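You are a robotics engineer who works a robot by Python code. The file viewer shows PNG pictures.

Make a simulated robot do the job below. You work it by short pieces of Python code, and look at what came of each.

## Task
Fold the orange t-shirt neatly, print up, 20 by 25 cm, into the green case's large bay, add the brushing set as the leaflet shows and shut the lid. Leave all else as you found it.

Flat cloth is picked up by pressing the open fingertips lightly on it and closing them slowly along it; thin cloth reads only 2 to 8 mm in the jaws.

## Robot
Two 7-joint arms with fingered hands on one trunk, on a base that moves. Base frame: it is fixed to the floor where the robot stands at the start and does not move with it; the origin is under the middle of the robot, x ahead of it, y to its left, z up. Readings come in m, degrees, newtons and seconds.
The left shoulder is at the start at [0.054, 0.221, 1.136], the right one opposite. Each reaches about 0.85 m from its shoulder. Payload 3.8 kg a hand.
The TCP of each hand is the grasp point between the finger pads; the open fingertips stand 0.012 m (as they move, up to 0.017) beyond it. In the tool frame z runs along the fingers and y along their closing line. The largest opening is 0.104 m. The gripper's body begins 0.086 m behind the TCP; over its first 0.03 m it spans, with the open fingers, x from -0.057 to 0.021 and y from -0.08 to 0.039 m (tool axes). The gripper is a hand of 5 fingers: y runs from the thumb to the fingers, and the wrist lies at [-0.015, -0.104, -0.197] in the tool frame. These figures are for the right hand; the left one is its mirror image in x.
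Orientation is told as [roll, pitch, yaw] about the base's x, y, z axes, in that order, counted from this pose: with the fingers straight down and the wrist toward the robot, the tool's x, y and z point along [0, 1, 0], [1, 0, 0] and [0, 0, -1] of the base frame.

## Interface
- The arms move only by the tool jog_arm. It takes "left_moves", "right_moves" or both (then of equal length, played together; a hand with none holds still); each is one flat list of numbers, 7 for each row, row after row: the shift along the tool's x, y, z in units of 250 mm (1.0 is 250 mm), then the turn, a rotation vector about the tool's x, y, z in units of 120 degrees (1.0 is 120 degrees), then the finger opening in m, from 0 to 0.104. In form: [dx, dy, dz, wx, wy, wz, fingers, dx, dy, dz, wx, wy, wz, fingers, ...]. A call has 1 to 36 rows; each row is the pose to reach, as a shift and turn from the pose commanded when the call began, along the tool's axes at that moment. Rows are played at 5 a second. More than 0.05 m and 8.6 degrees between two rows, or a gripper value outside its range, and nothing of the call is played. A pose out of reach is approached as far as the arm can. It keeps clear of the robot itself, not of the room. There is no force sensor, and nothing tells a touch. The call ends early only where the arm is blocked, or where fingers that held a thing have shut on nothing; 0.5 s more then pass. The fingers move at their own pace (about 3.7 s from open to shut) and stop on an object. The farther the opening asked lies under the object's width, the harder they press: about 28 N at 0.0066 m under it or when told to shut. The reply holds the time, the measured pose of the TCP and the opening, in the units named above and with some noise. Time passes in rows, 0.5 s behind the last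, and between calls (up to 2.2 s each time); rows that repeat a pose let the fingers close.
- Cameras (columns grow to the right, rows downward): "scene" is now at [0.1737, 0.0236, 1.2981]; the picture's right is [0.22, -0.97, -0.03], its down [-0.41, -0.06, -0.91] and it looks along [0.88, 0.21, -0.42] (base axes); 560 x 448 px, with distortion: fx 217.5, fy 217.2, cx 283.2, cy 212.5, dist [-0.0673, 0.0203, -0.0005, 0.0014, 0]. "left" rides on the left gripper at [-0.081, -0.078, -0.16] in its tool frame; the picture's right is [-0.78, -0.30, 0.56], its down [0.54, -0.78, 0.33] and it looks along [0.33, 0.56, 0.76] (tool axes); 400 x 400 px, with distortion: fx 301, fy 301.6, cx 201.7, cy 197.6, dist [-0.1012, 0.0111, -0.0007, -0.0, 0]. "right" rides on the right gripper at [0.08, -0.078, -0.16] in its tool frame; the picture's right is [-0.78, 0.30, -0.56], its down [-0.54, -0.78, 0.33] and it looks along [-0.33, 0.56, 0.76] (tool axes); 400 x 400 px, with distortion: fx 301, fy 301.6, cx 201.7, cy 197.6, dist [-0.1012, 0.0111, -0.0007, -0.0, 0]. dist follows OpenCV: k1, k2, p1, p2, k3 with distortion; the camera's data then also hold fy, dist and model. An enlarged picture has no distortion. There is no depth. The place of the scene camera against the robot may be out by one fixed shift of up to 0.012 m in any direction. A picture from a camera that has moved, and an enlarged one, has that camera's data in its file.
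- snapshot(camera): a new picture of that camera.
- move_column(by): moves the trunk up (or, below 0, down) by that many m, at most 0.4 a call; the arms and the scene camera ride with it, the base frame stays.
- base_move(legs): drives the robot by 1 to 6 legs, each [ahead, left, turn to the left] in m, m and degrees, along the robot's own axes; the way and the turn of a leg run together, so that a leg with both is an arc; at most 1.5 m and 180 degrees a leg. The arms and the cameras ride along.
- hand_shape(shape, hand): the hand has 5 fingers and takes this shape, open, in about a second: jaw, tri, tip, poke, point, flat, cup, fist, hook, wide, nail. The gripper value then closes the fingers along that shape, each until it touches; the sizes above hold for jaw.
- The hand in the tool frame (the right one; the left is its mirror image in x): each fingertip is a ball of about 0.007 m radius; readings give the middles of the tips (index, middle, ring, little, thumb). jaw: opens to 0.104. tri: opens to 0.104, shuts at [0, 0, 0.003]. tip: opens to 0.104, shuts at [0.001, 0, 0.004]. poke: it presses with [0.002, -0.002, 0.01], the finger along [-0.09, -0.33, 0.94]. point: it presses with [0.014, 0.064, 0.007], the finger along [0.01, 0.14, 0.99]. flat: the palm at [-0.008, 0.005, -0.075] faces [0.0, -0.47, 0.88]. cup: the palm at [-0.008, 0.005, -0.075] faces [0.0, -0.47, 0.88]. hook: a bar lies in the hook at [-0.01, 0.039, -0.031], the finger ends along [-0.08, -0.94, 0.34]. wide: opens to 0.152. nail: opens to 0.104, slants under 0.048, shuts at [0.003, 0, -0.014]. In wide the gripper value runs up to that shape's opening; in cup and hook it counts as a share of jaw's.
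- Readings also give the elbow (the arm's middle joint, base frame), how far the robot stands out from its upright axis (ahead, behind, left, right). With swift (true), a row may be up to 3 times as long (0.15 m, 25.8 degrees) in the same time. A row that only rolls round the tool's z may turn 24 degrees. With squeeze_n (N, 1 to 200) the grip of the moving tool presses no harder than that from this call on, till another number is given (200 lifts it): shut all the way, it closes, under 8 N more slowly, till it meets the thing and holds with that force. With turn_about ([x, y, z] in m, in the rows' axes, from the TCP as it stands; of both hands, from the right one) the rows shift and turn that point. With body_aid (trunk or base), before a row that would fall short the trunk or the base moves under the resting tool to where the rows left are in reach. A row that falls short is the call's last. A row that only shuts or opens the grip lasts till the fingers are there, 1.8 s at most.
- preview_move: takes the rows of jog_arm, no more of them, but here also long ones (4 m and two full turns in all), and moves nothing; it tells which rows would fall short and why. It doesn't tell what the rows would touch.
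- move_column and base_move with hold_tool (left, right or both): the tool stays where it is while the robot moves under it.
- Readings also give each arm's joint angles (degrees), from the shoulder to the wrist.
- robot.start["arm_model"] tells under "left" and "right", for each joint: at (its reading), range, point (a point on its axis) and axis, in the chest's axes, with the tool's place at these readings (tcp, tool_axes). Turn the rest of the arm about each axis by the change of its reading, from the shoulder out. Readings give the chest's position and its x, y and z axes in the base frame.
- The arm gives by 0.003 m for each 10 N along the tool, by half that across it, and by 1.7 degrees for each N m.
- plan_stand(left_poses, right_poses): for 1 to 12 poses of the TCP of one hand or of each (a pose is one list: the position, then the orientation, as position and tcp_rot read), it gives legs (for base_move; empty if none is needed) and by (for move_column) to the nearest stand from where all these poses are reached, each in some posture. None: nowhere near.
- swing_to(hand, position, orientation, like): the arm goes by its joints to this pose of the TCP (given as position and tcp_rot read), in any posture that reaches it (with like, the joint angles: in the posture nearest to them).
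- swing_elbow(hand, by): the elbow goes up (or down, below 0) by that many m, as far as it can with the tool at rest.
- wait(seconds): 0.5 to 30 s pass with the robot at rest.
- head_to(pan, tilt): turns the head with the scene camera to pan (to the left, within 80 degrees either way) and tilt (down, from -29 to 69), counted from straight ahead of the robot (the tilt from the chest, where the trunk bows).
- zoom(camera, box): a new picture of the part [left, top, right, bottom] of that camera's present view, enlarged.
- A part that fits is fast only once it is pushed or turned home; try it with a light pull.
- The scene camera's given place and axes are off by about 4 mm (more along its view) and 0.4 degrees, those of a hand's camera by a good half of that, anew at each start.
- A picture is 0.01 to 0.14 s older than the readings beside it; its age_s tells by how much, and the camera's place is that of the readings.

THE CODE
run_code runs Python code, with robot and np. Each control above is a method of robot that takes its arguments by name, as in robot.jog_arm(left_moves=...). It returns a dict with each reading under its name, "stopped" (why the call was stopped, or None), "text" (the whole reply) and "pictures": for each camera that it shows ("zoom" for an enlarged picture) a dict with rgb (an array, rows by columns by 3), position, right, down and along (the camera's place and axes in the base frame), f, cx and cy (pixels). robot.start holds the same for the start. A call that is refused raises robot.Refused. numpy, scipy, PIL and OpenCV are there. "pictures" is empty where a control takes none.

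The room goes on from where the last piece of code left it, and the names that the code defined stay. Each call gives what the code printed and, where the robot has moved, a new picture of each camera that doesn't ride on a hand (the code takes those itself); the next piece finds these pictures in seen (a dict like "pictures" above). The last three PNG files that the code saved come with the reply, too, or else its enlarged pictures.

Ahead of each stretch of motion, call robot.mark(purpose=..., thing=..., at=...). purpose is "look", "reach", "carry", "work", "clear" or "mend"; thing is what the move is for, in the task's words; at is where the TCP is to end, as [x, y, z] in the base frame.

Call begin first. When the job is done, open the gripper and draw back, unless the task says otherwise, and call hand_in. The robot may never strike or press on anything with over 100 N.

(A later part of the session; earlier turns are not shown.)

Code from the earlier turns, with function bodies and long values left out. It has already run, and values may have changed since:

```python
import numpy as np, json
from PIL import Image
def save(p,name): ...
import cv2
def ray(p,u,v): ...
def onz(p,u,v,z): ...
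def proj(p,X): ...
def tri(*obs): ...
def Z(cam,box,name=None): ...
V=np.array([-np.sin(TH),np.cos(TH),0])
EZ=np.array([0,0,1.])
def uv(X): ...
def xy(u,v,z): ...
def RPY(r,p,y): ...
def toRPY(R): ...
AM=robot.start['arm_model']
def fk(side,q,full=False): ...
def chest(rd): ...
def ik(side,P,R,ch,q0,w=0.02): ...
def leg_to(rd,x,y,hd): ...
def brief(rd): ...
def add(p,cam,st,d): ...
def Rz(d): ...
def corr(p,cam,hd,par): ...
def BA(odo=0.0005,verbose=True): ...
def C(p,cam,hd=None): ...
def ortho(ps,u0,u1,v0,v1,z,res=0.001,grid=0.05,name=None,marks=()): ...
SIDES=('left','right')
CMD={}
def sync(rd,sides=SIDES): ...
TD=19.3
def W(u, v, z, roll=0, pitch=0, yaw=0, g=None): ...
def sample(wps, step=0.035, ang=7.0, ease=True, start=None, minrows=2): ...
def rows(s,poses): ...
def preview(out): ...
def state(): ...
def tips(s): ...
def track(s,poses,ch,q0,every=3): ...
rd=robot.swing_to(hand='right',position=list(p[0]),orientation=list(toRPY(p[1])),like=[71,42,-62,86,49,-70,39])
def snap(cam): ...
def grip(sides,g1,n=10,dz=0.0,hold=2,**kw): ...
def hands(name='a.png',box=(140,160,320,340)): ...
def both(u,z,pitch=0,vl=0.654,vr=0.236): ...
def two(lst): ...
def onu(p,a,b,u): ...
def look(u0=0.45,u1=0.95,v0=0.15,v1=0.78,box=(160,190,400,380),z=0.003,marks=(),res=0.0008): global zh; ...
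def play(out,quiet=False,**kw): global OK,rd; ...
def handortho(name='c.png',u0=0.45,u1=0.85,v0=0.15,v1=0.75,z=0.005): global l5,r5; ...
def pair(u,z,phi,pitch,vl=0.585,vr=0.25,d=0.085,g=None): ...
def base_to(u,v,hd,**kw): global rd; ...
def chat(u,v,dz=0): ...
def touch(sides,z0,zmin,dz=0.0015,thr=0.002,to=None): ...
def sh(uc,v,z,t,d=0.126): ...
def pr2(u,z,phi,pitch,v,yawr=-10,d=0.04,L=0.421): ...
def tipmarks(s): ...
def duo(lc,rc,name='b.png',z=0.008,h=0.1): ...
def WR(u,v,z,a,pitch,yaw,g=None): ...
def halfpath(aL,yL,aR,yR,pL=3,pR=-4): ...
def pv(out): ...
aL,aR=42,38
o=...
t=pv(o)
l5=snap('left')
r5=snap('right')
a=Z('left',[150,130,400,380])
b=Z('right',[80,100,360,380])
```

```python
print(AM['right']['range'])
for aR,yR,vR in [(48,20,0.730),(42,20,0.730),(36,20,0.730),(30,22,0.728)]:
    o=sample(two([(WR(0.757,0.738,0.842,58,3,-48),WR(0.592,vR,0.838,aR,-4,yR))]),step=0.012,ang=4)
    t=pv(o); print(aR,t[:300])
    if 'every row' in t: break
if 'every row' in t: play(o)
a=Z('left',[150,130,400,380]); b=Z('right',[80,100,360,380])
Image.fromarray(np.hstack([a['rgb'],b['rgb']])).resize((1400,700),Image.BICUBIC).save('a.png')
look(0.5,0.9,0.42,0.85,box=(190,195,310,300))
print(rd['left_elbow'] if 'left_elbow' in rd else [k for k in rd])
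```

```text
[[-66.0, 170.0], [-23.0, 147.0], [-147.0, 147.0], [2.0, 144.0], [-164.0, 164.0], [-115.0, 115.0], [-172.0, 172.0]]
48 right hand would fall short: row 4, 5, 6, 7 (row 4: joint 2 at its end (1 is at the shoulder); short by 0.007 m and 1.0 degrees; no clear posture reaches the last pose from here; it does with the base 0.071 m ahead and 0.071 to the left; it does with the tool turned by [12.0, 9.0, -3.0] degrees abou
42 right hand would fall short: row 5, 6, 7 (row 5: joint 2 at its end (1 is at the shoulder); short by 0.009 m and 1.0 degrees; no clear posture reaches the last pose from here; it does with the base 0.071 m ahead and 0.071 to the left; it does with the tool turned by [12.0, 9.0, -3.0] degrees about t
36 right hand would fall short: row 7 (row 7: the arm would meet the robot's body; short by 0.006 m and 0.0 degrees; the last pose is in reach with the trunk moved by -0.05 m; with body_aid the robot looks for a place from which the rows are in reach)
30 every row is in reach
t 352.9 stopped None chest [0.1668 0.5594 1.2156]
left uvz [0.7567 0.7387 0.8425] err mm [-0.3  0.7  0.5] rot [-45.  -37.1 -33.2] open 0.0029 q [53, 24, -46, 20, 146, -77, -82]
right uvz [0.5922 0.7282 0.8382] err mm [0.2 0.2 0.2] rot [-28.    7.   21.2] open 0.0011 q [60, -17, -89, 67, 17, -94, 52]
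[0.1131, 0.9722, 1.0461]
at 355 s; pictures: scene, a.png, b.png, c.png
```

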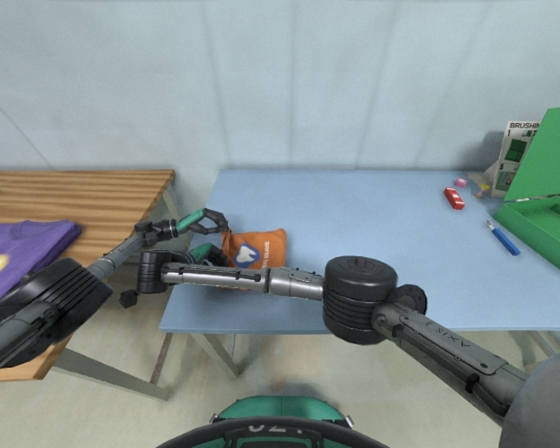

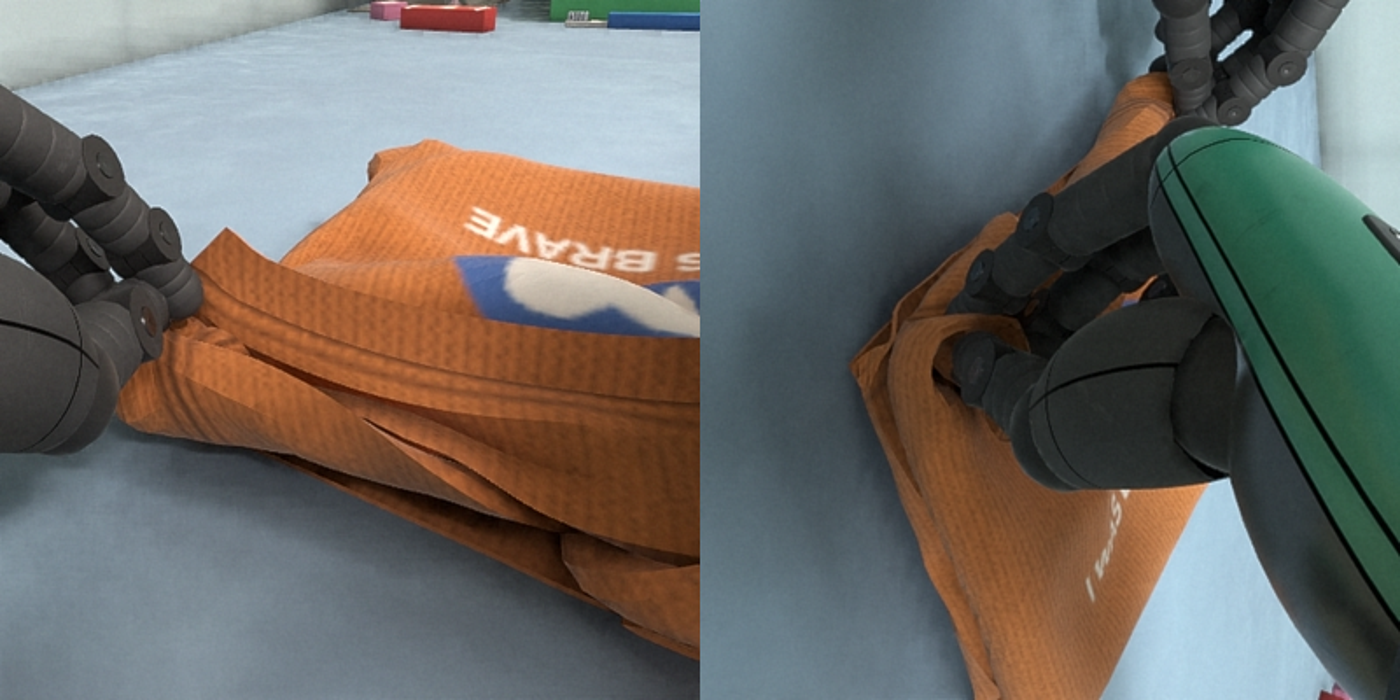

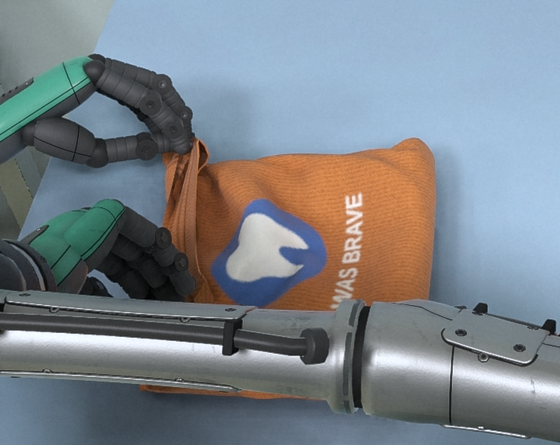

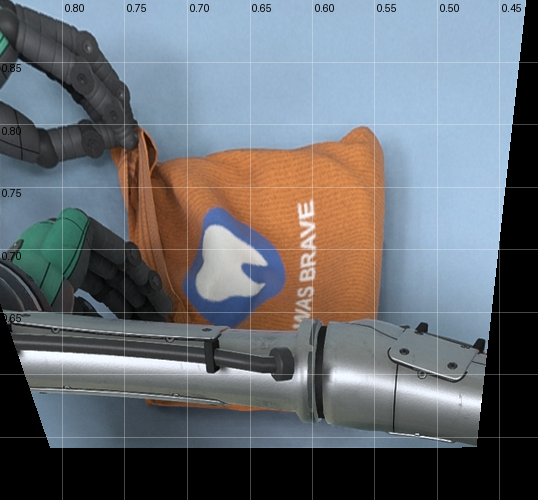

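```python
robot.mark(purpose='clear',thing='orange t-shirt',at=xy(0.67,0.75,0.93).tolist())
o1={}
for s in SIDES:
    P,R,g0=CMD[s]
    o1[s]=[[P+EZ*0.001*(i+1),R,g] for i,g in enumerate([0.006,0.012,0.018,0.024,0.028,0.028])]
st={s:o1[s][-1] for s in SIDES}
o2=sample(two([(WR(0.765,0.775,0.868,55,3,-48,0.03),WR(0.586,0.742,0.872,20,-4,22,0.03)),
               (WR(0.745,0.785,0.935,35,3,-42,0.035),WR(0.586,0.725,0.935,5,-4,24,0.035))]),step=0.018,ang=5,start=st)
o={s:o1[s]+o2[s] for s in SIDES}
t=pv(o); print(t)
if 'every row' in t: play(o)
l5=snap('left'); r5=snap('right'); Image.fromarray(np.hstack([l5['rgb'],r5['rgb']])).save('a.png')
look(0.5,0.9,0.42,0.85,box=(190,195,310,300))
```

```text
every row is in reach
t 359.0 stopped None chest [0.1669 0.5595 1.2152]
left uvz [0.7445 0.7857 0.9349] err mm [-0.5  0.7 -0.1] rot [-27.  -19.8 -37.8] open 0.0338 q [50, 54, -49, 73, 124, -54, -44]
right uvz [0.5856 0.7254 0.9355] err mm [-0.4  0.4  0.5] rot [-4.6 -1.8 24.3] open 0.0338 q [69, 2, -83, 99, 28, -87, 64]
at 359 s; pictures: scene, a.png, b.png, c.png
```

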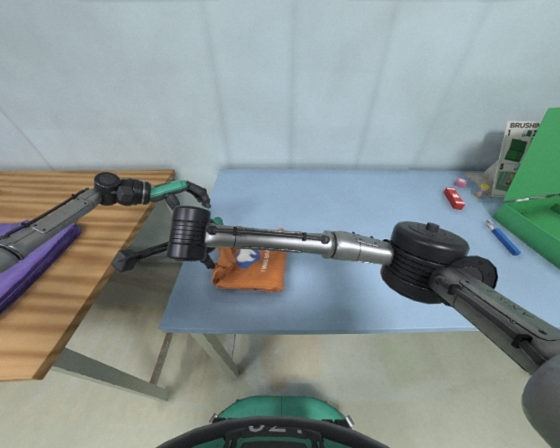

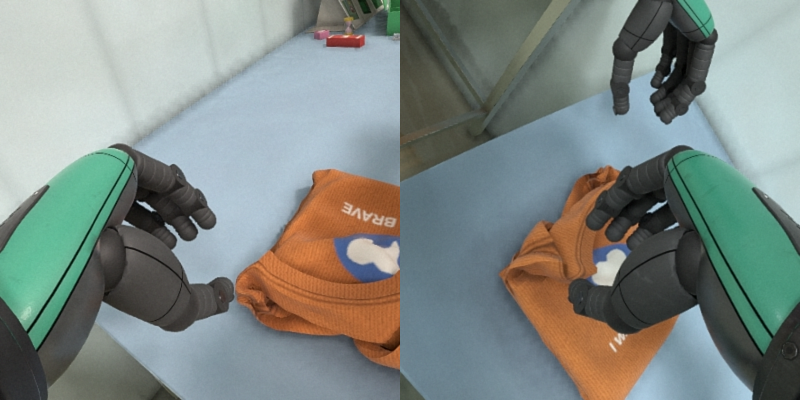

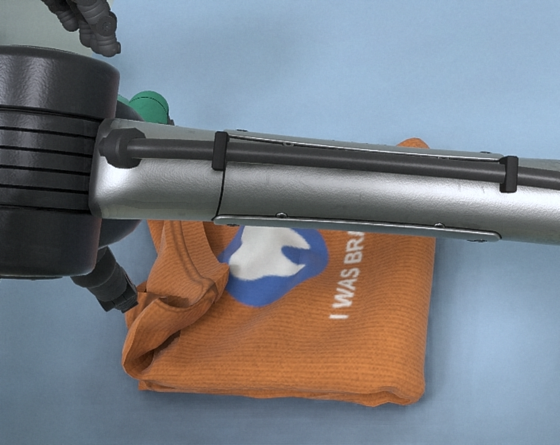

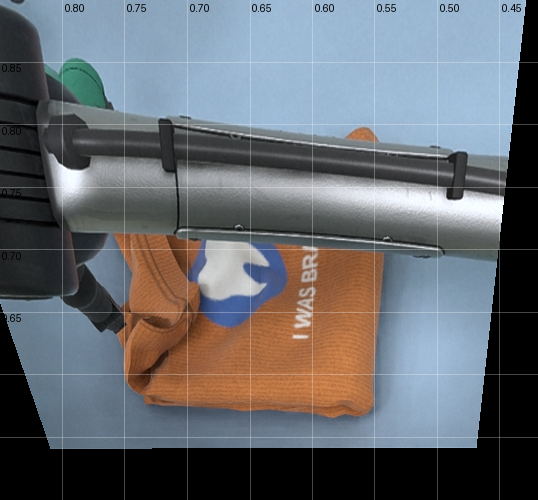

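```python
print({k:rd[k] for k in rd if 'stand' in k or 'ahead' in k or 'robot' in k})
def chest_at(u,v,hd,dz=0):
    c,Cx=chest(rd); x0,y0,h0=rd['robot x, y, heading']; Rr=Rz(hd-h0); B=xy(u,v,0)
    return (Rr@(c-np.array([x0,y0,0]))+B+dz*EZ, Rr@Cx)
qL=np.array(rd['left_joint angles']); qR=np.array(rd['right_joint angles'])
q0L=np.array([45,50,-55,100,60,-60,0.]); q0R=np.array([45,30,-60,100,30,-70,40.])
for b in [(0.2,0.27,57),(0.2,0.2,60),(0.2,0.3,50),(0.18,0.22,69),(0.21,0.15,60)]:
    ch=chest_at(*b); print(b)
    for z in (0.815,1.09):
        for s,p,q0 in (('left',W(0.602,0.565,z,0,0,65),q0L),('right',W(0.745,0.565,z,0,0,115),q0R)):
            q,e,a=ik(s,p[0],p[1],ch,q0); print('  ',s,z,q.round(0),round(e,4),round(a,1))
```

```text
{'robot x, y, heading': [-0.0179, 0.5866, 19.0], 'stands out': [0.64, 0.38, 0.51, 0.32]}
(0.2, 0.27, 57)
   left 0.815 [ 45.   8. -64.  85.   2. -95.  85.] 0.0 0.0
   right 0.815 [ 60.  10. -37.  36.  70. -71. -73.] 0.0 0.0
   left 1.09 [  92.   14.  -76.   95.   51. -112.   96.] 0.0 0.0
   right 1.09 [ 79.  16. -35.  54.  74. -95. -49.] 0.0 0.0
(0.2, 0.2, 60)
   left 0.815 [ 48.  10. -62.  79.   6. -88.  80.] 0.0 0.0
   right 0.815 [ 72.   1. -53.  11.  88. -61. -81.] 0.0088 2.6
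   left 1.09 [  81.   13.  -62.   90.   36. -112.   79.] 0.0 0.0
   right 1.09 [ 88.   6. -34.  31.  69. -89. -57.] 0.0 0.0
(0.2, 0.3, 50)
   left 0.815 [  41.   12.  -62.   91.    0. -100.   90.] 0.0 0.0
   right 0.815 [ 63.   3. -36.  28.  69. -72. -79.] 0.0 0.0
   left 1.09 [  99.   20.  -83.  101.   61. -112.  107.] 0.0 0.0
   right 1.09 [ 80.   9. -36.  50.  74. -95. -53.] 0.0 0.0
(0.18, 0.22, 69)
   left 0.815 [ 54.  -6. -69.  63.   7. -82.  79.] 0.0 0.0
   right 0.815 [ 59.  19. -32.  35.  72. -70. -72.] 0.0 0.0
   left 1.09 [  84.   -4.  -65.   75.   34. -106.   76.] 0.0 0.0
   right 1.09 [ 78.  26. -32.  54.  74. -94. -49.] 0.0 0.0
(0.21, 0.15, 60)
   left 0.815 [ 49.  15. -60.  79.   8. -83.  76.] 0.0 0.0
   right 0.815 [ 72.  -3. -51.  11.  84. -55. -77.] 0.0232 6.5
   left 1.09 [  76.   16.  -54.   89.   29. -111.   70.] 0.0 0.0
   right 1.09 [ 98.  -3. -54.  11.  88. -79. -62.] 0.0087 2.8
at 359 s; pictures: none, as the robot has not moved
```

```python
robot.mark(purpose='reach',thing='orange t-shirt, fold corners',at=xy(0.675,0.565,0.86).tolist())
base_to(0.2,0.29,57)
state()
look(0.5,0.9,0.42,0.85,box=(190,170,370,314))
```

```text
base [0.2004 0.2956] 58.1 stopped None
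t 361.6 stopped None chest [0.1926 0.2922 1.2151]
left uvz [0.4998 0.8318 0.9352] err mm [0. 0. 0.] rot [-27.1 -19.8   1.1] open 0.0338 q [50, 54, -49, 73, 124, -54, -44]
right uvz [0.4139 0.6844 0.9353] err mm [0. 0. 0.] rot [-4.6 -1.9 63.3] open 0.0338 q [69, 2, -83, 99, 28, -87, 64]
at 362 s; pictures: scene, b.png, c.png
```

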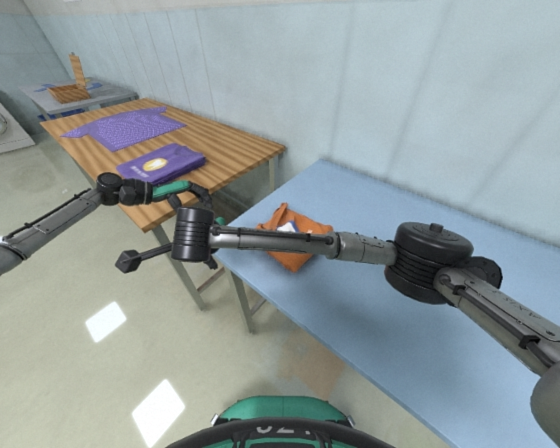

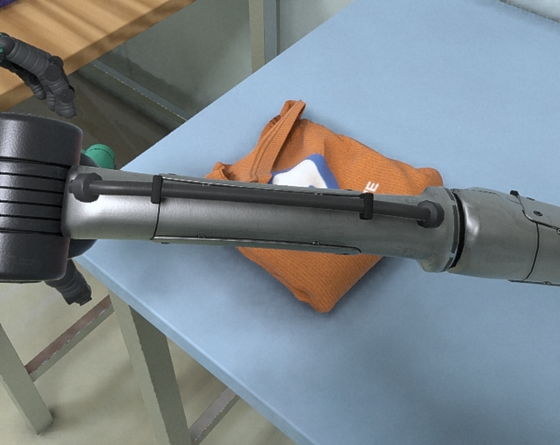

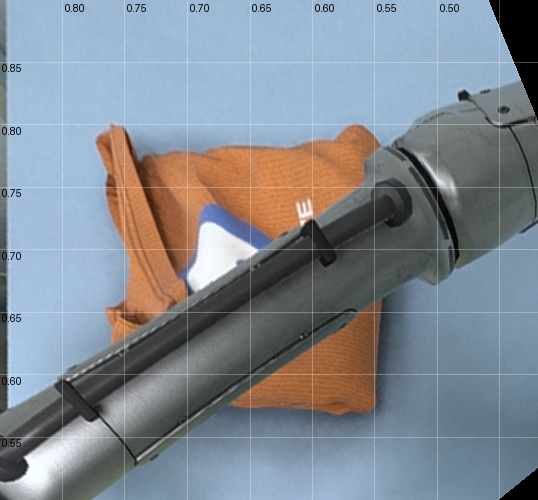

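```python
o=sample(two([(W(0.535,0.74,0.94,-18,-12,22,0.045),W(0.58,0.60,0.94,-2,-2,88,0.045)),
              (W(0.602,0.555,0.895,0,0,63,0.06),W(0.745,0.555,0.895,0,0,115,0.06))]),step=0.04,ang=7.5)
t=pv(o); print(t,len(o['left']))
if 'every row' in t: play(o)
l5=snap('left'); r5=snap('right'); Image.fromarray(np.hstack([l5['rgb'],r5['rgb']])).save('a.png')
look(0.5,0.9,0.42,0.85,box=(210,170,390,314))
```

```text
every row is in reach 14
t 364.9 stopped None chest [0.1928 0.2926 1.2148]
left uvz [0.6019 0.5552 0.8947] err mm [-0.1  0.2 -0.3] rot [-0.  -0.2 62.9] open 0.0593 q [62, 8, -76, 93, 20, -104, 94]
right uvz [0.7446 0.5554 0.895 ] err mm [-0.4  0.4  0. ] rot [  0.    0.1 114.8] open 0.0587 q [69, 34, -67, 64, 98, -66, -57]
at 365 s; pictures: scene, a.png, b.png, c.png
```

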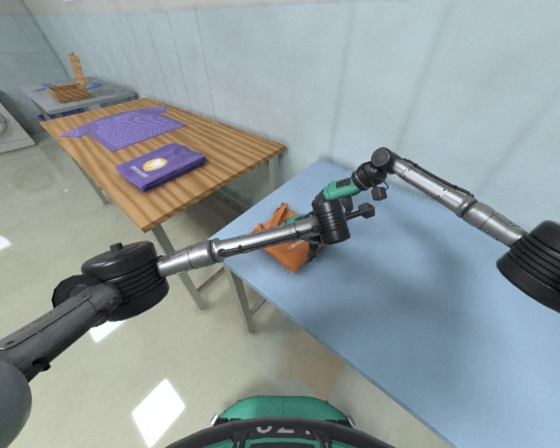

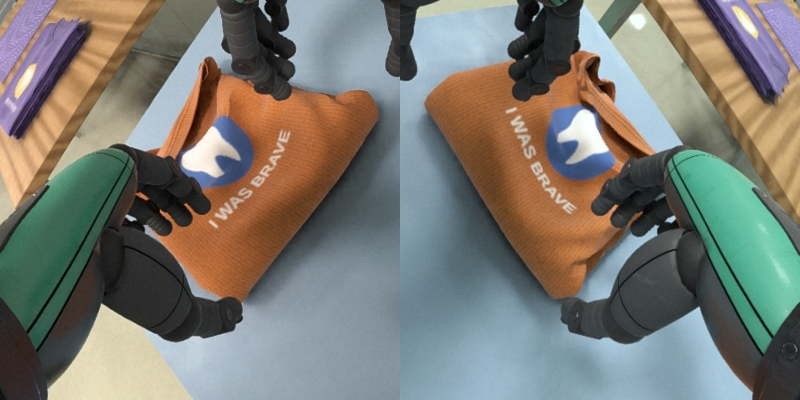

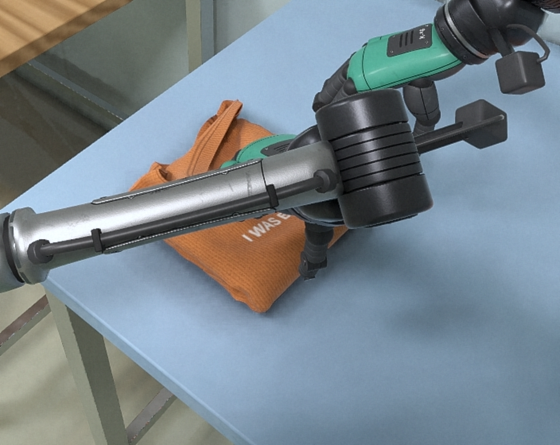

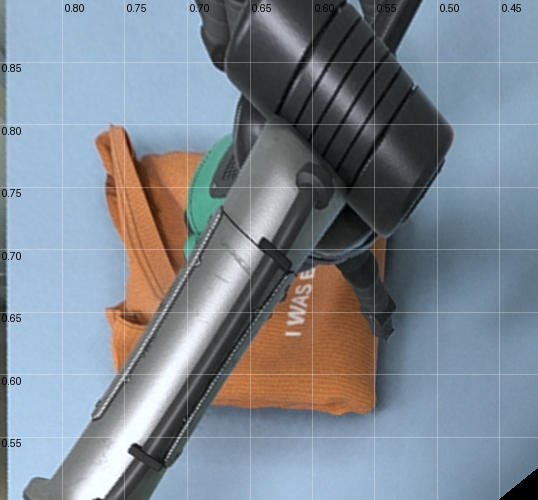

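```python
cl=C(l5,'left'); cr=C(r5,'right')
def sweep(ca,cb,u0,u1,v0,v1,zs,res=0.001,win=15):
    best=None; sc=[]
    for z in zs:
        A=ortho([ca],u0,u1,v0,v1,z,res=res,grid=0).astype(np.float32); B=ortho([cb],u0,u1,v0,v1,z,res=res,grid=0).astype(np.float32)
        a=cv2.GaussianBlur(A.mean(2),(0,0),0.8); b=cv2.GaussianBlur(B.mean(2),(0,0),0.8)
        f=lambda x: cv2.blur(x,(win,win))
        ma,mb=f(a),f(b); n=(f(a*b)-ma*mb)/np.sqrt((f(a*a)-ma*ma+1)*(f(b*b)-mb*mb+1)); sc.append(n)
    sc=np.array(sc); return np.array(zs)[sc.argmax(0)],sc.max(0)
ims=[]
for z in (0.812,0.826):
    row=[]
    for c_ in (cl,cr):
        ortho([c_],0.54,0.82,0.50,0.80,z,res=0.0006,name='/tmp/t1.jpg',marks=tipmarks('left')+tipmarks('right')); row.append(np.array(Image.open('/tmp/t1.jpg')))
    ims.append(np.hstack(row))
Image.fromarray(np.vstack(ims)).save('a.png')
H,S=sweep(cl,cr,0.54,0.82,0.50,0.80,np.arange(0.80,0.87,0.001))
for u in np.arange(0.78,0.57,-0.02):
    print('%.2f'%u,' '.join(('%3d'%round((H[int((0.82-u)/0.001),int((0.80-v)/0.001)]-0.8)*1000) if S[int((0.82-u)/0.001),int((0.80-v)/0.001)]>0.7 else '  .') for v in np.arange(0.76,0.535,-0.01)))
```

```text
0.78   .   .   1   .   .   .   .   .   .   .  21   0   5   0   0   2   8  11  30   .   .   .   .
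0.76   .   .   .   .   .   .   .  25   .   .   .   .   .   9  60   .   .   .   .   .  33   8   4
0.74  21   .   .   .   .   .   .  40  48  62  67   .   .   .   .  34  40  42  40  39  37  43   1
0.72   .   .   .   .   .   .  60  68   .   .  64   .   .   .   .  26   .  34  38  40  37  41   2
0.70   .   .   3  12  21  31  58  65  68  53  36  46  24  17  26  33  41  55   0  10  34  47   3
0.68   .   .   .   5  14  23  32  41  50  59  43  32  26   6  20  35  49   0   0  22  34  52   7
0.66   .   .  35   2  11  16   0   7  22  33  34  28  36  10  26  25  23   0  13  26  49  66  12
0.64  24   .   .   .   .   .  57  20  26  25  26  23  24  37  49   4   0   2  28  40  62   .  16
0.62   .   .   .   .   .   2   .   0   .   .   .   .  58  14   3  12   4  18  34  54  44   0   3
0.60   .   .   .   .   .   .   .   .   .   .   .   .   .   .   .  57   8  21  33  53  53   0  10
0.58   .   .   .   .   0   .   .   .   .   .   .   .  48   .  40  55  56  56  57  60  63   0   6
at 365 s; pictures: a.png
```

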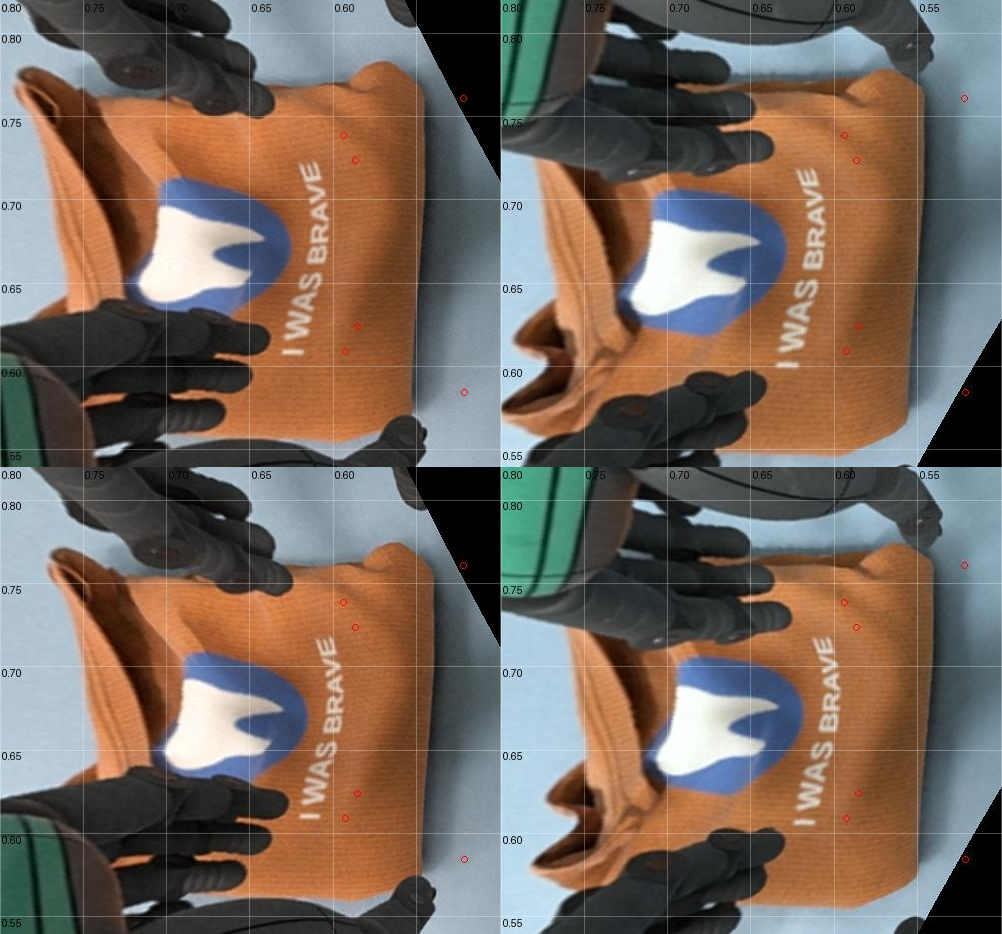

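```python
to={'left':W(0.596,0.571,0.83,0,-9,64,0.06),'right':W(0.738,0.566,0.83,0,-9,115,0.06)}
o=sample({s:[[np.r_[to[s][0][:2],0.812],to[s][1],None]] for s in SIDES},step=0.012)
t=pv(o); print(t)
if 'every row' in t:
    # sideways first while still above the packet, then straight down
    o=sample({s:[[np.r_[to[s][0][:2],0.862],to[s][1],None],[np.r_[to[s][0][:2],0.826],to[s][1],None]] for s in SIDES},step=0.014)
    play(o,quiet=True)
    for s in SIDES: print(s,rd[s+'_position'][2]-CMD[s][0][2],tips(s)[[0,1,4],2])
    touch(SIDES,0.821,0.810,dz=0.002,thr=0.002)
    state()
    l5=snap('left'); r5=snap('right'); Image.fromarray(np.hstack([l5['rgb'],r5['rgb']])).save('a.png'); hands('b.png',box=(120,140,340,360))
```

```text
every row is in reach
left -0.00019999999999997797 [0.8279 0.8274 0.8169]
right 0.0010999999999999899 [0.8283 0.8284 0.8186]
left cmd 0.8210 lag 0.8 tipz [0.8239 0.8234 0.8129] open 0.0595
right cmd 0.8210 lag 0.9 tipz [0.8231 0.8232 0.8134] open 0.0591
left cmd 0.8190 lag 2.5 tipz [0.8231 0.823  0.8127] open 0.0606
right cmd 0.8190 lag 1.5 tipz [0.8217 0.8218 0.812 ] open 0.0593
left cmd 0.8190 lag 2.5 tipz [0.8238 0.823  0.8127] open 0.0597
right cmd 0.8170 lag 3.3 tipz [0.8214 0.8216 0.8117] open 0.0593
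t 370.5 stopped None chest [0.1916 0.2922 1.2153]
left uvz [0.5959 0.571  0.8215] err mm [-0.1  0.   2.5] rot [-0.1 -8.8 63.9] open 0.0597 q [57, 9, -85, 88, 8, -97, 102]
right uvz [0.7381 0.5662 0.8203] err mm [0.1 0.2 3.3] rot [  0.   -8.7 114.8] open 0.0593 q [60, 29, -63, 52, 106, -59, -74]
at 371 s; pictures: scene, a.png, b.png
```

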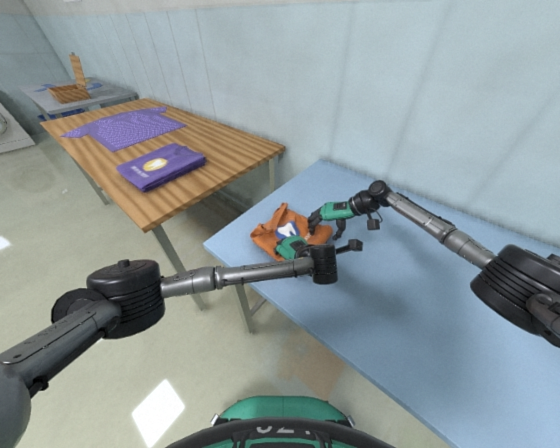

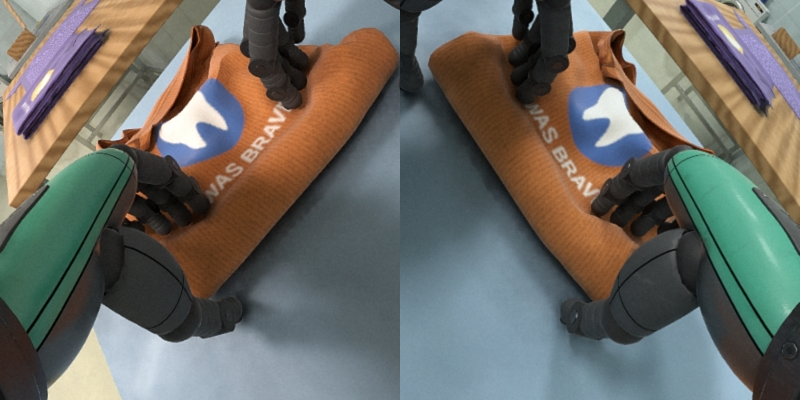

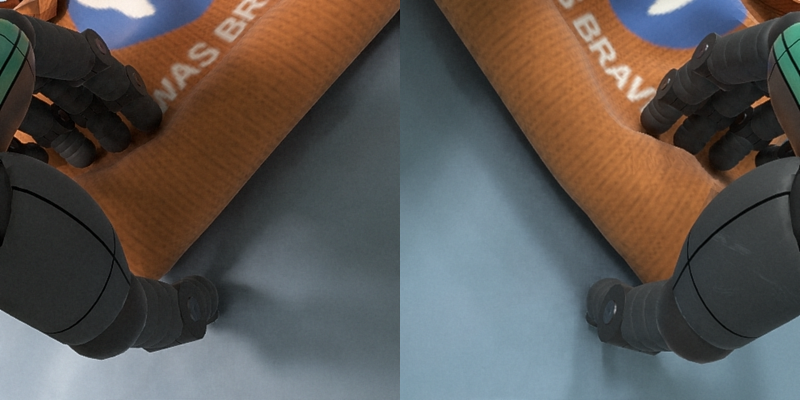

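```python
n=13; out={}
for s in SIDES:
    P,R,g0=CMD[s]
    out[s]=[[P+V*0.018*min(1,(i+1)/(n-2))+EZ*0.0005*(i+1)/n,R,g0*(1-(i+1)/n)] for i in range(n)]; out[s]+=[out[s][-1]]*2
t=pv(out); print(t)
play(out)
for s in SIDES: print(tips(s))
l5=snap('left'); r5=snap('right'); Image.fromarray(np.hstack([l5['rgb'],r5['rgb']])).save('a.png'); hands('b.png',box=(120,140,340,360))
```

```text
every row is in reach
t 374.1 stopped None chest [0.1913 0.2919 1.2152]
left uvz [0.5962 0.588  0.8216] err mm [ 0.2 -1.   2.1] rot [-0.3 -9.1 63.8] open 0.0118 q [57, 11, -85, 88, 8, -96, 101]
right uvz [0.7367 0.5839 0.8207] err mm [-1.3 -0.1  3.2] rot [  0.   -9.1 115.1] open 0.0146 q [62, 25, -62, 48, 106, -60, -75]
[[0.6078 0.6007 0.82  ]
 [0.5938 0.606  0.8199]
 [0.5772 0.6093 0.8229]
 [0.5613 0.6148 0.8348]
 [0.5975 0.5837 0.8223]]
[[0.7243 0.5962 0.819 ]
 [0.7401 0.6031 0.8201]
 [0.7569 0.6073 0.8214]
 [0.7709 0.6118 0.8352]
 [0.7362 0.5804 0.821 ]]
at 375 s; pictures: scene, a.png, b.png
```

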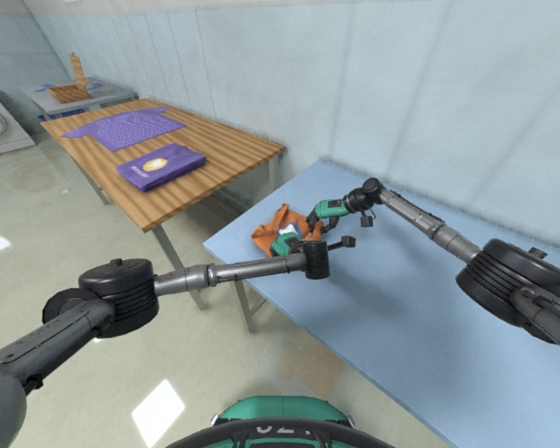

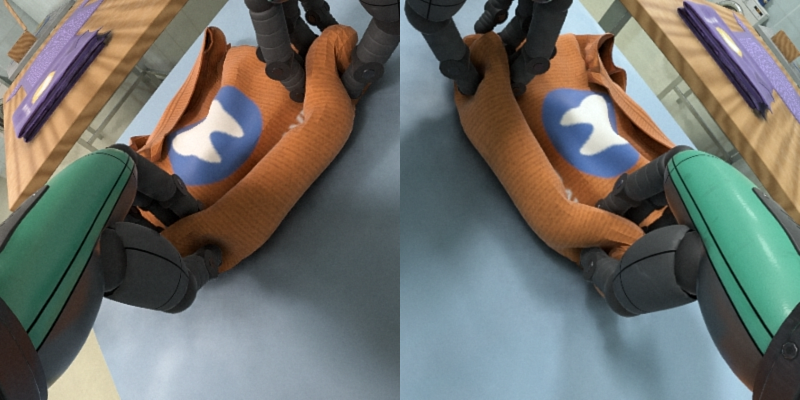

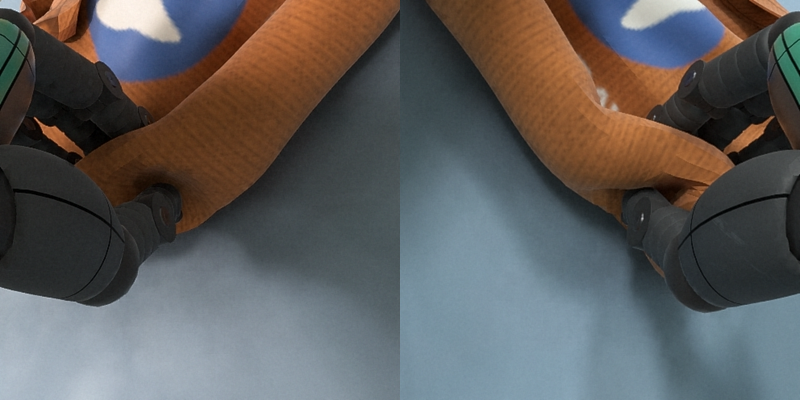

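```python
robot.mark(purpose='carry',thing='orange t-shirt into the large bay',at=xy(0.63,-0.41,0.84).tolist())
o=sample(two([(W(0.594,0.592,0.87,0,-11,64),W(0.738,0.587,0.87,0,-11,115)),
              (W(0.592,0.60,1.0,0,-19,64),W(0.737,0.595,1.0,0,-19,115)),
              (W(0.592,0.60,1.085,0,-25,64),W(0.737,0.595,1.085,0,-25,115))]),step=0.024)
t=pv(o); print(t,len(o['left']))
if 'every row' in t: play(o)
l5=snap('left'); r5=snap('right'); Image.fromarray(np.hstack([l5['rgb'],r5['rgb']])).save('a.png')
zs=Z('scene',[200,100,420,276],'b.png')
```

```text
every row is in reach 14
t 378.0 stopped None chest [0.1926 0.2925 1.2143]
left uvz [0.5913 0.6005 1.0845] err mm [-0.7  0.5 -0.5] rot [  0.2 -24.8  63.8] open 0.0116 q [97, 13, -91, 107, 34, -115, 106]
right uvz [0.7366 0.5951 1.0854] err mm [-0.4  0.1  0.4] rot [  0.3 -24.9 114.8] open 0.0133 q [75, 37, -54, 67, 116, -68, -57]
at 379 s; pictures: scene, a.png, b.png
```

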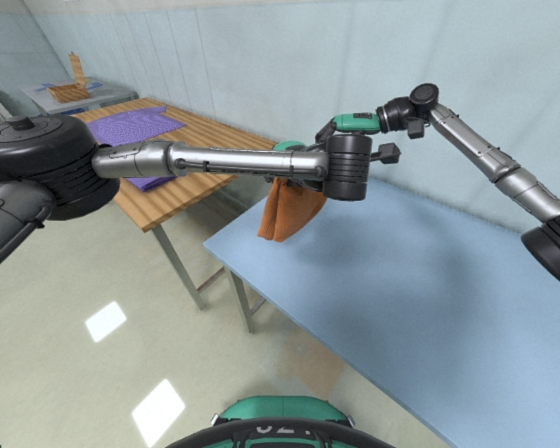

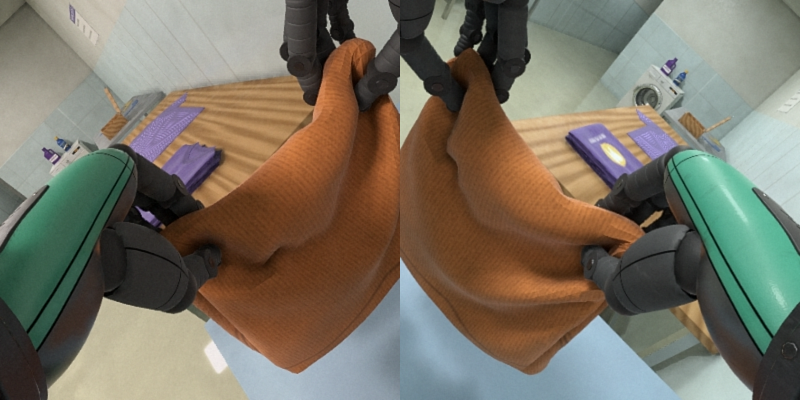

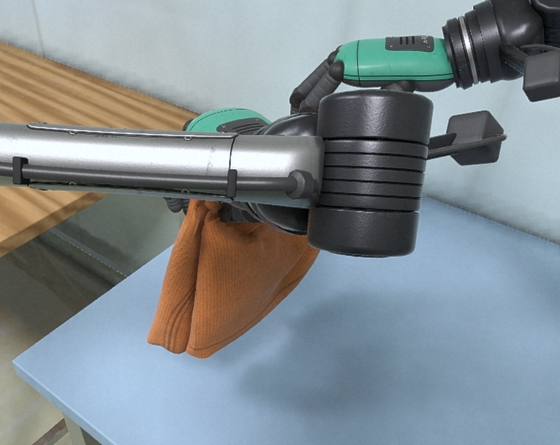

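```python
zs=Z('scene',[245,170,345,250],'b.png')
a=Z('left',[170,170,400,400]); b=Z('right',[0,170,230,400])
Image.fromarray(np.hstack([a['rgb'],b['rgb']])).resize((1400,700),Image.BICUBIC).save('a.png')
print(a['rgb'].shape,zs['rgb'].shape)
```

```text
(400, 400, 3) (445, 560, 3)
at 379 s; pictures: b.png, a.png
```

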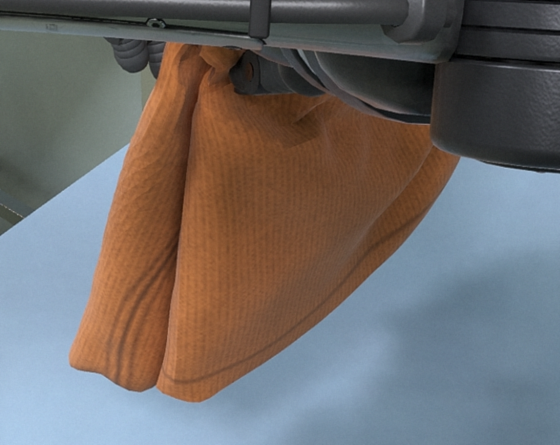

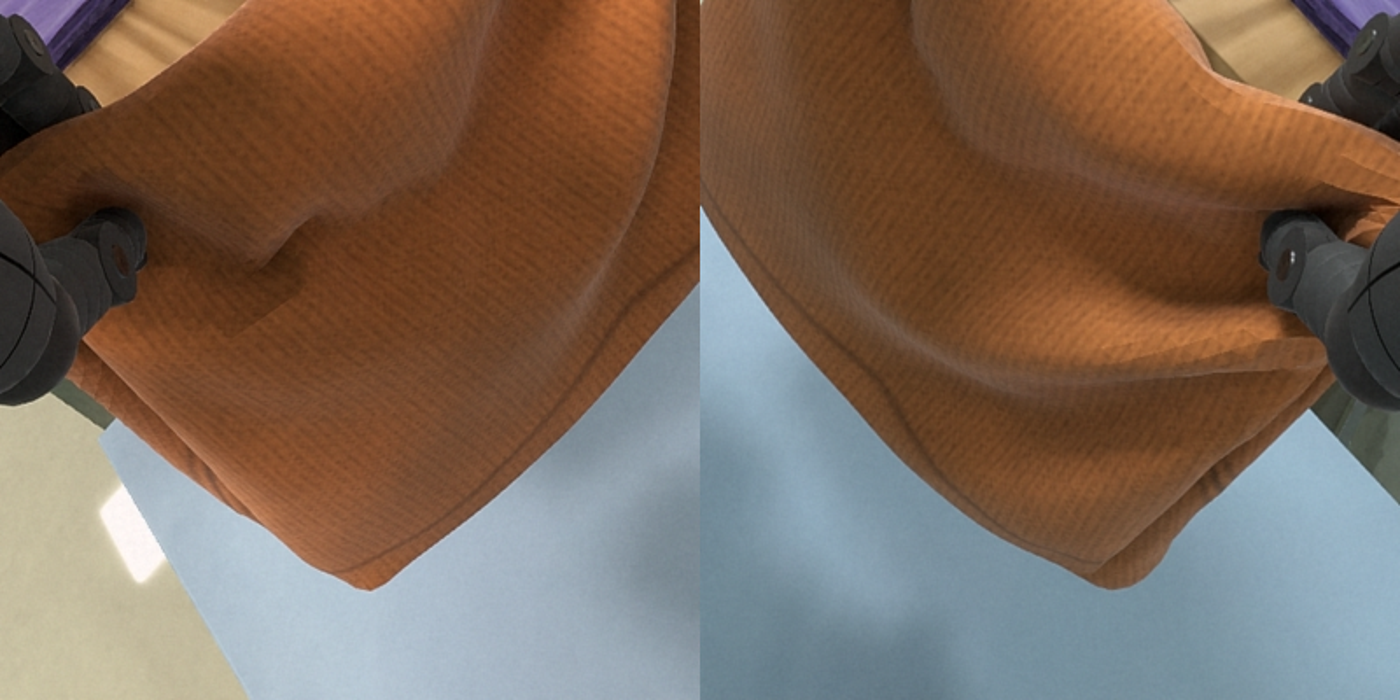

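```python
cs=C(zs,'scene'); ca=C(a,'left'); cb=C(b,'right')
X=tri((cs,198,402),(ca,211.4,336)); print(X, )
try: print(uv(X[0]))
except Exception as e: print(uv(X))
for px in [(70,365),(140,390),(198,402)]:
    for u_ in (0.56,0.575): print(px,u_,uv(onu(cs,px[0],px[1],u_)))
for px in [(237,336),(265,322)]:
    for u_ in (0.755,0.77): print('R',px,u_,uv(onu(cb,px[0],px[1],u_)))
```

```text
(array([0.3336, 0.7489, 0.918 ]), [0.0033, 0.0033])
[0.5624 0.5965 0.918 ]
(70, 365) 0.56 [0.752  0.4529 0.8847]
(70, 365) 0.575 [0.7718 0.4643 0.859 ]
(140, 390) 0.56 [0.736  0.4075 0.9013]
(140, 390) 0.575 [0.755  0.4163 0.8766]
(198, 402) 0.56 [0.7241 0.3734 0.92  ]
(198, 402) 0.575 [0.7424 0.3804 0.8963]
R (237, 336) 0.755 [0.8867 0.2478 1.0529]
R (237, 336) 0.77 [0.9146 0.2819 0.9865]
R (265, 322) 0.755 [0.8856 0.2446 1.0723]
R (265, 322) 0.77 [0.913  0.2773 1.0147]
at 379 s; pictures: none, as the robot has not moved
```

```python
HALF=0.0727; TOE=25.5
def pair(u,v,z,yaw,pitch,g=None,half=None,toe=None,roll=0):
    half=HALF if half is None else half; toe=TOE if toe is None else toe
    a=np.radians(yaw); lx,ly=-np.sin(a),np.cos(a)
    return (W(u+half*lx,v+half*ly,z,-roll,pitch,yaw-toe,g),W(u-half*lx,v-half*ly,z,roll,pitch,yaw+toe,g))
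CA=10.8; cu=np.array([np.cos(np.radians(CA)),np.sin(np.radians(CA))]); cv=np.array([-cu[1],cu[0]])
bayc=np.array([0.735,-0.39])
for D in (0.56,0.60):
    B=bayc-D*cu; ch=chest_at(B[0],B[1],TD+CA); print('base',B)
    q={'left':q0L.copy(),'right':q0R.copy()}
    for a_,z,p in [(0.0,1.125,-25),(0.09,1.10,-25),(0.10,1.04,-20),(0.03,0.97,-10),(-0.05,0.90,5),(-0.10,0.85,18)]:
        c_=bayc+a_*cu; Lp,Rp=pair(c_[0],c_[1],z,CA,p)
        for s,pp in (('left',Lp),('right',Rp)):
            q[s],e,an=ik(s,pp[0],pp[1],ch,q[s]); print('  ',s,a_,z,p,q[s].round(0),round(e,4),round(an,1))
o=sample(two([pair(0.652,0.615,1.11,65,-27),pair(0.636,0.647,1.125,38.8,-28)]),step=0.03,ang=6)
print(pv(o),len(o['left']))
```

```text
base [ 0.1849 -0.4949]
   left 0.0 1.125 -25 [ 59.  39. -41. 116.  41. -68.  31.] 0.0 0.0
   right 0.0 1.125 -25 [ 60.  40. -42. 116.  42. -68.  31.] 0.0 0.0
   left 0.09 1.1 -25 [ 64.  31. -44.  94.  42. -58.  21.] 0.0 0.0
   right 0.09 1.1 -25 [ 64.  32. -45.  94.  43. -58.  20.] 0.0 0.0
   left 0.1 1.04 -20 [ 62.  29. -47.  87.  42. -56.  18.] 0.0 0.0
   right 0.1 1.04 -20 [ 62.  30. -47.  87.  43. -56.  18.] 0.0 0.0
   left 0.03 0.97 -10 [ 55.  34. -50.  98.  41. -64.  24.] 0.0 0.0
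   right 0.03 0.97 -10 [ 55.  34. -51.  98.  41. -63.  24.] 0.0 0.0
   left -0.05 0.9 5 [ 51.  35. -55. 103.  42. -74.  29.] 0.0 0.0
   right -0.05 0.9 5 [ 51.  36. -55. 104.  43. -74.  29.] 0.0 0.0
   left -0.1 0.85 18 [ 49.  32. -59. 101.  45. -82.  30.] 0.0 0.0
   right -0.1 0.85 18 [ 50.  33. -59. 101.  45. -82.  30.] 0.0 0.0
base [ 0.1456 -0.5024]
   left 0.0 1.125 -25 [ 63.  36. -43. 106.  42. -65.  27.] 0.0 0.0
   right 0.0 1.125 -25 [ 63.  37. -43. 106.  43. -64.  27.] 0.0 0.0
   left 0.09 1.1 -25 [ 68.  27. -46.  82.  45. -55.  15.] 0.0 0.0
   right 0.09 1.1 -25 [ 68.  27. -46.  82.  45. -54.  15.] 0.0 0.0
   left 0.1 1.04 -20 [ 67.  24. -48.  75.  45. -53.  12.] 0.0 0.0
   right 0.1 1.04 -20 [ 67.  24. -48.  75.  46. -52.  11.] 0.0 0.0
   left 0.03 0.97 -10 [ 59.  29. -51.  87.  43. -61.  19.] 0.0 0.0
   right 0.03 0.97 -10 [ 59.  29. -51.  87.  44. -60.  19.] 0.0 0.0
   left -0.05 0.9 5 [ 55.  31. -56.  93.  44. -72.  24.] 0.0 0.0
   right -0.05 0.9 5 [ 55.  31. -56.  93.  45. -72.  24.] 0.0 0.0
   left -0.1 0.85 18 [ 53.  29. -59.  91.  47. -80.  25.] 0.0 0.0
   right -0.1 0.85 18 [ 54.  29. -60.  91.  47. -80.  25.] 0.0 0.0
every row is in reach 11
at 379 s; pictures: scene
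```

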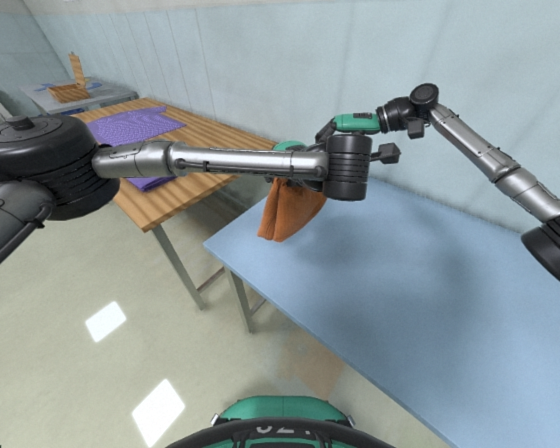

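```python
play(o)
base_to(0.185,-0.12,30.1)
state()
rd=robot.head_to(pan=-38,tilt=42)
sc=snap('scene'); save(sc,'a.png') if False else None
Image.fromarray(sc['rgb']).resize((1120,896),Image.BICUBIC).save('a.png')
```

```text
t 381.7 stopped None chest [0.1926 0.2931 1.215 ]
left uvz [0.5903 0.7041 1.1253] err mm [-0.2  0.4  0.3] rot [ -0.1 -28.   13.4] open 0.0112 q [102, 55, -91, 118, 45, -45, 59]
right uvz [0.6816 0.5905 1.1258] err mm [0.  0.2 0.8] rot [ -0.1 -28.   64.3] open 0.0103 q [77, 52, -64, 118, 44, -55, 45]
base [ 0.1813 -0.1143] 30.0 stopped None
t 385.8 stopped None chest [ 0.1735 -0.1122  1.215 ]
left uvz [0.7172 0.0654 1.1253] err mm [0. 0. 0.] rot [ -0.1 -27.9 -14.5] open 0.0097 q [102, 55, -91, 118, 45, -45, 59]
right uvz [ 0.745  -0.078   1.1258] err mm [0. 0. 0.] rot [ -0.1 -28.   36.6] open 0.0076 q [77, 52, -64, 117, 44, -54, 45]
at 388 s; pictures: scene, a.png
```

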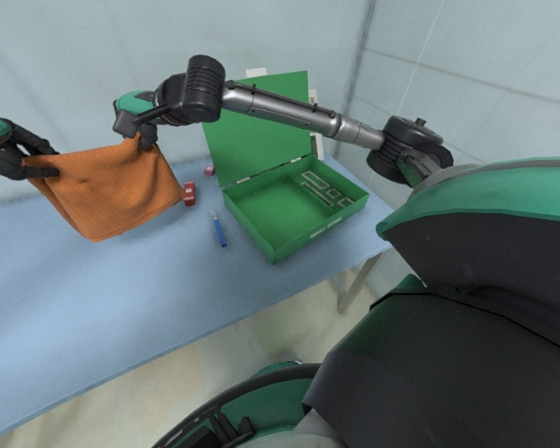

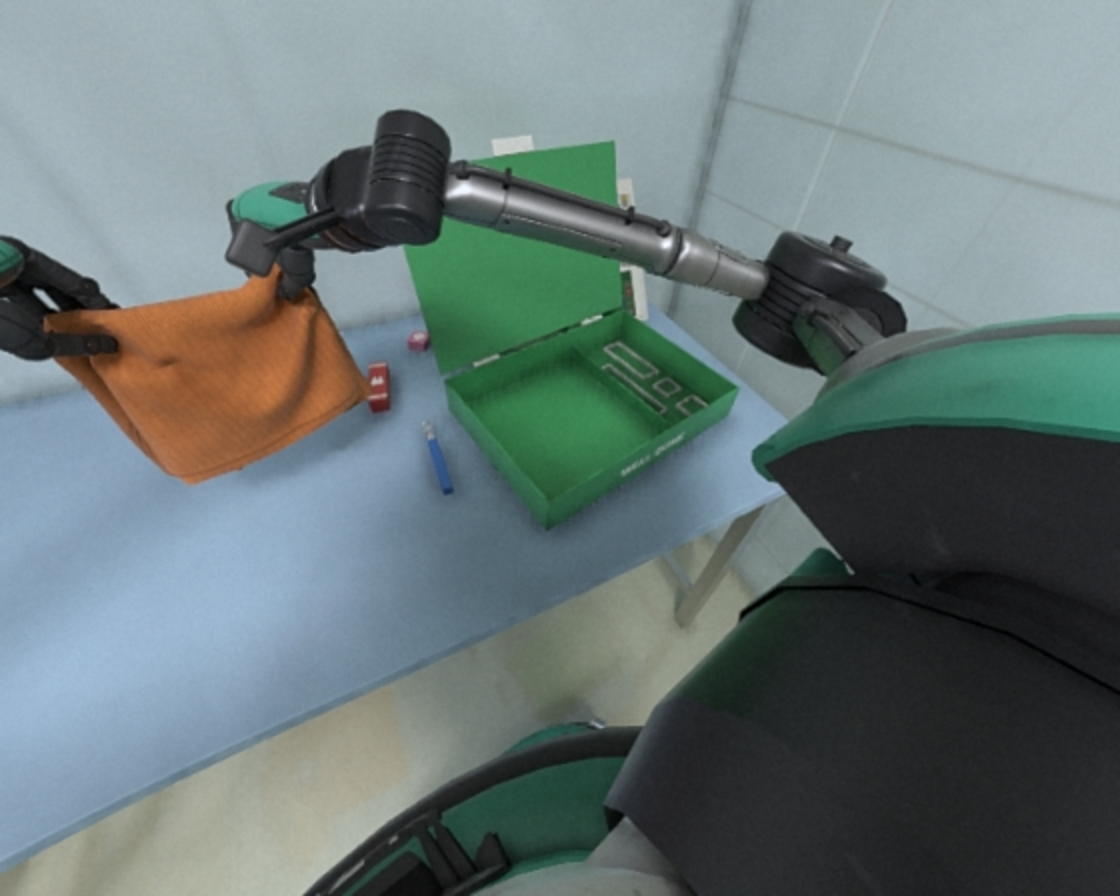

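```python
z1=Z('scene',[330,230,430,330],'a.png')
z2=Z('scene',[205,135,385,279],'b.png')
c2=C(z2,'scene')
ortho([c2],0.50,1.0,-0.75,-0.15,0.871,res=0.0007,name='c.png')
print(z1['rgb'].shape, rd['stands out'], uv(rd['right_elbow']), uv(rd['left_elbow']), rd['left_opening'],rd['right_opening'])
```

```text
(445, 560, 3) [0.6, 0.38, 0.51, 0.51] [ 0.486  -0.4945  1.1642] [0.3167 0.3659 1.235 ] 0.007 0.0076
at 388 s; pictures: a.png, b.png, c.png
```

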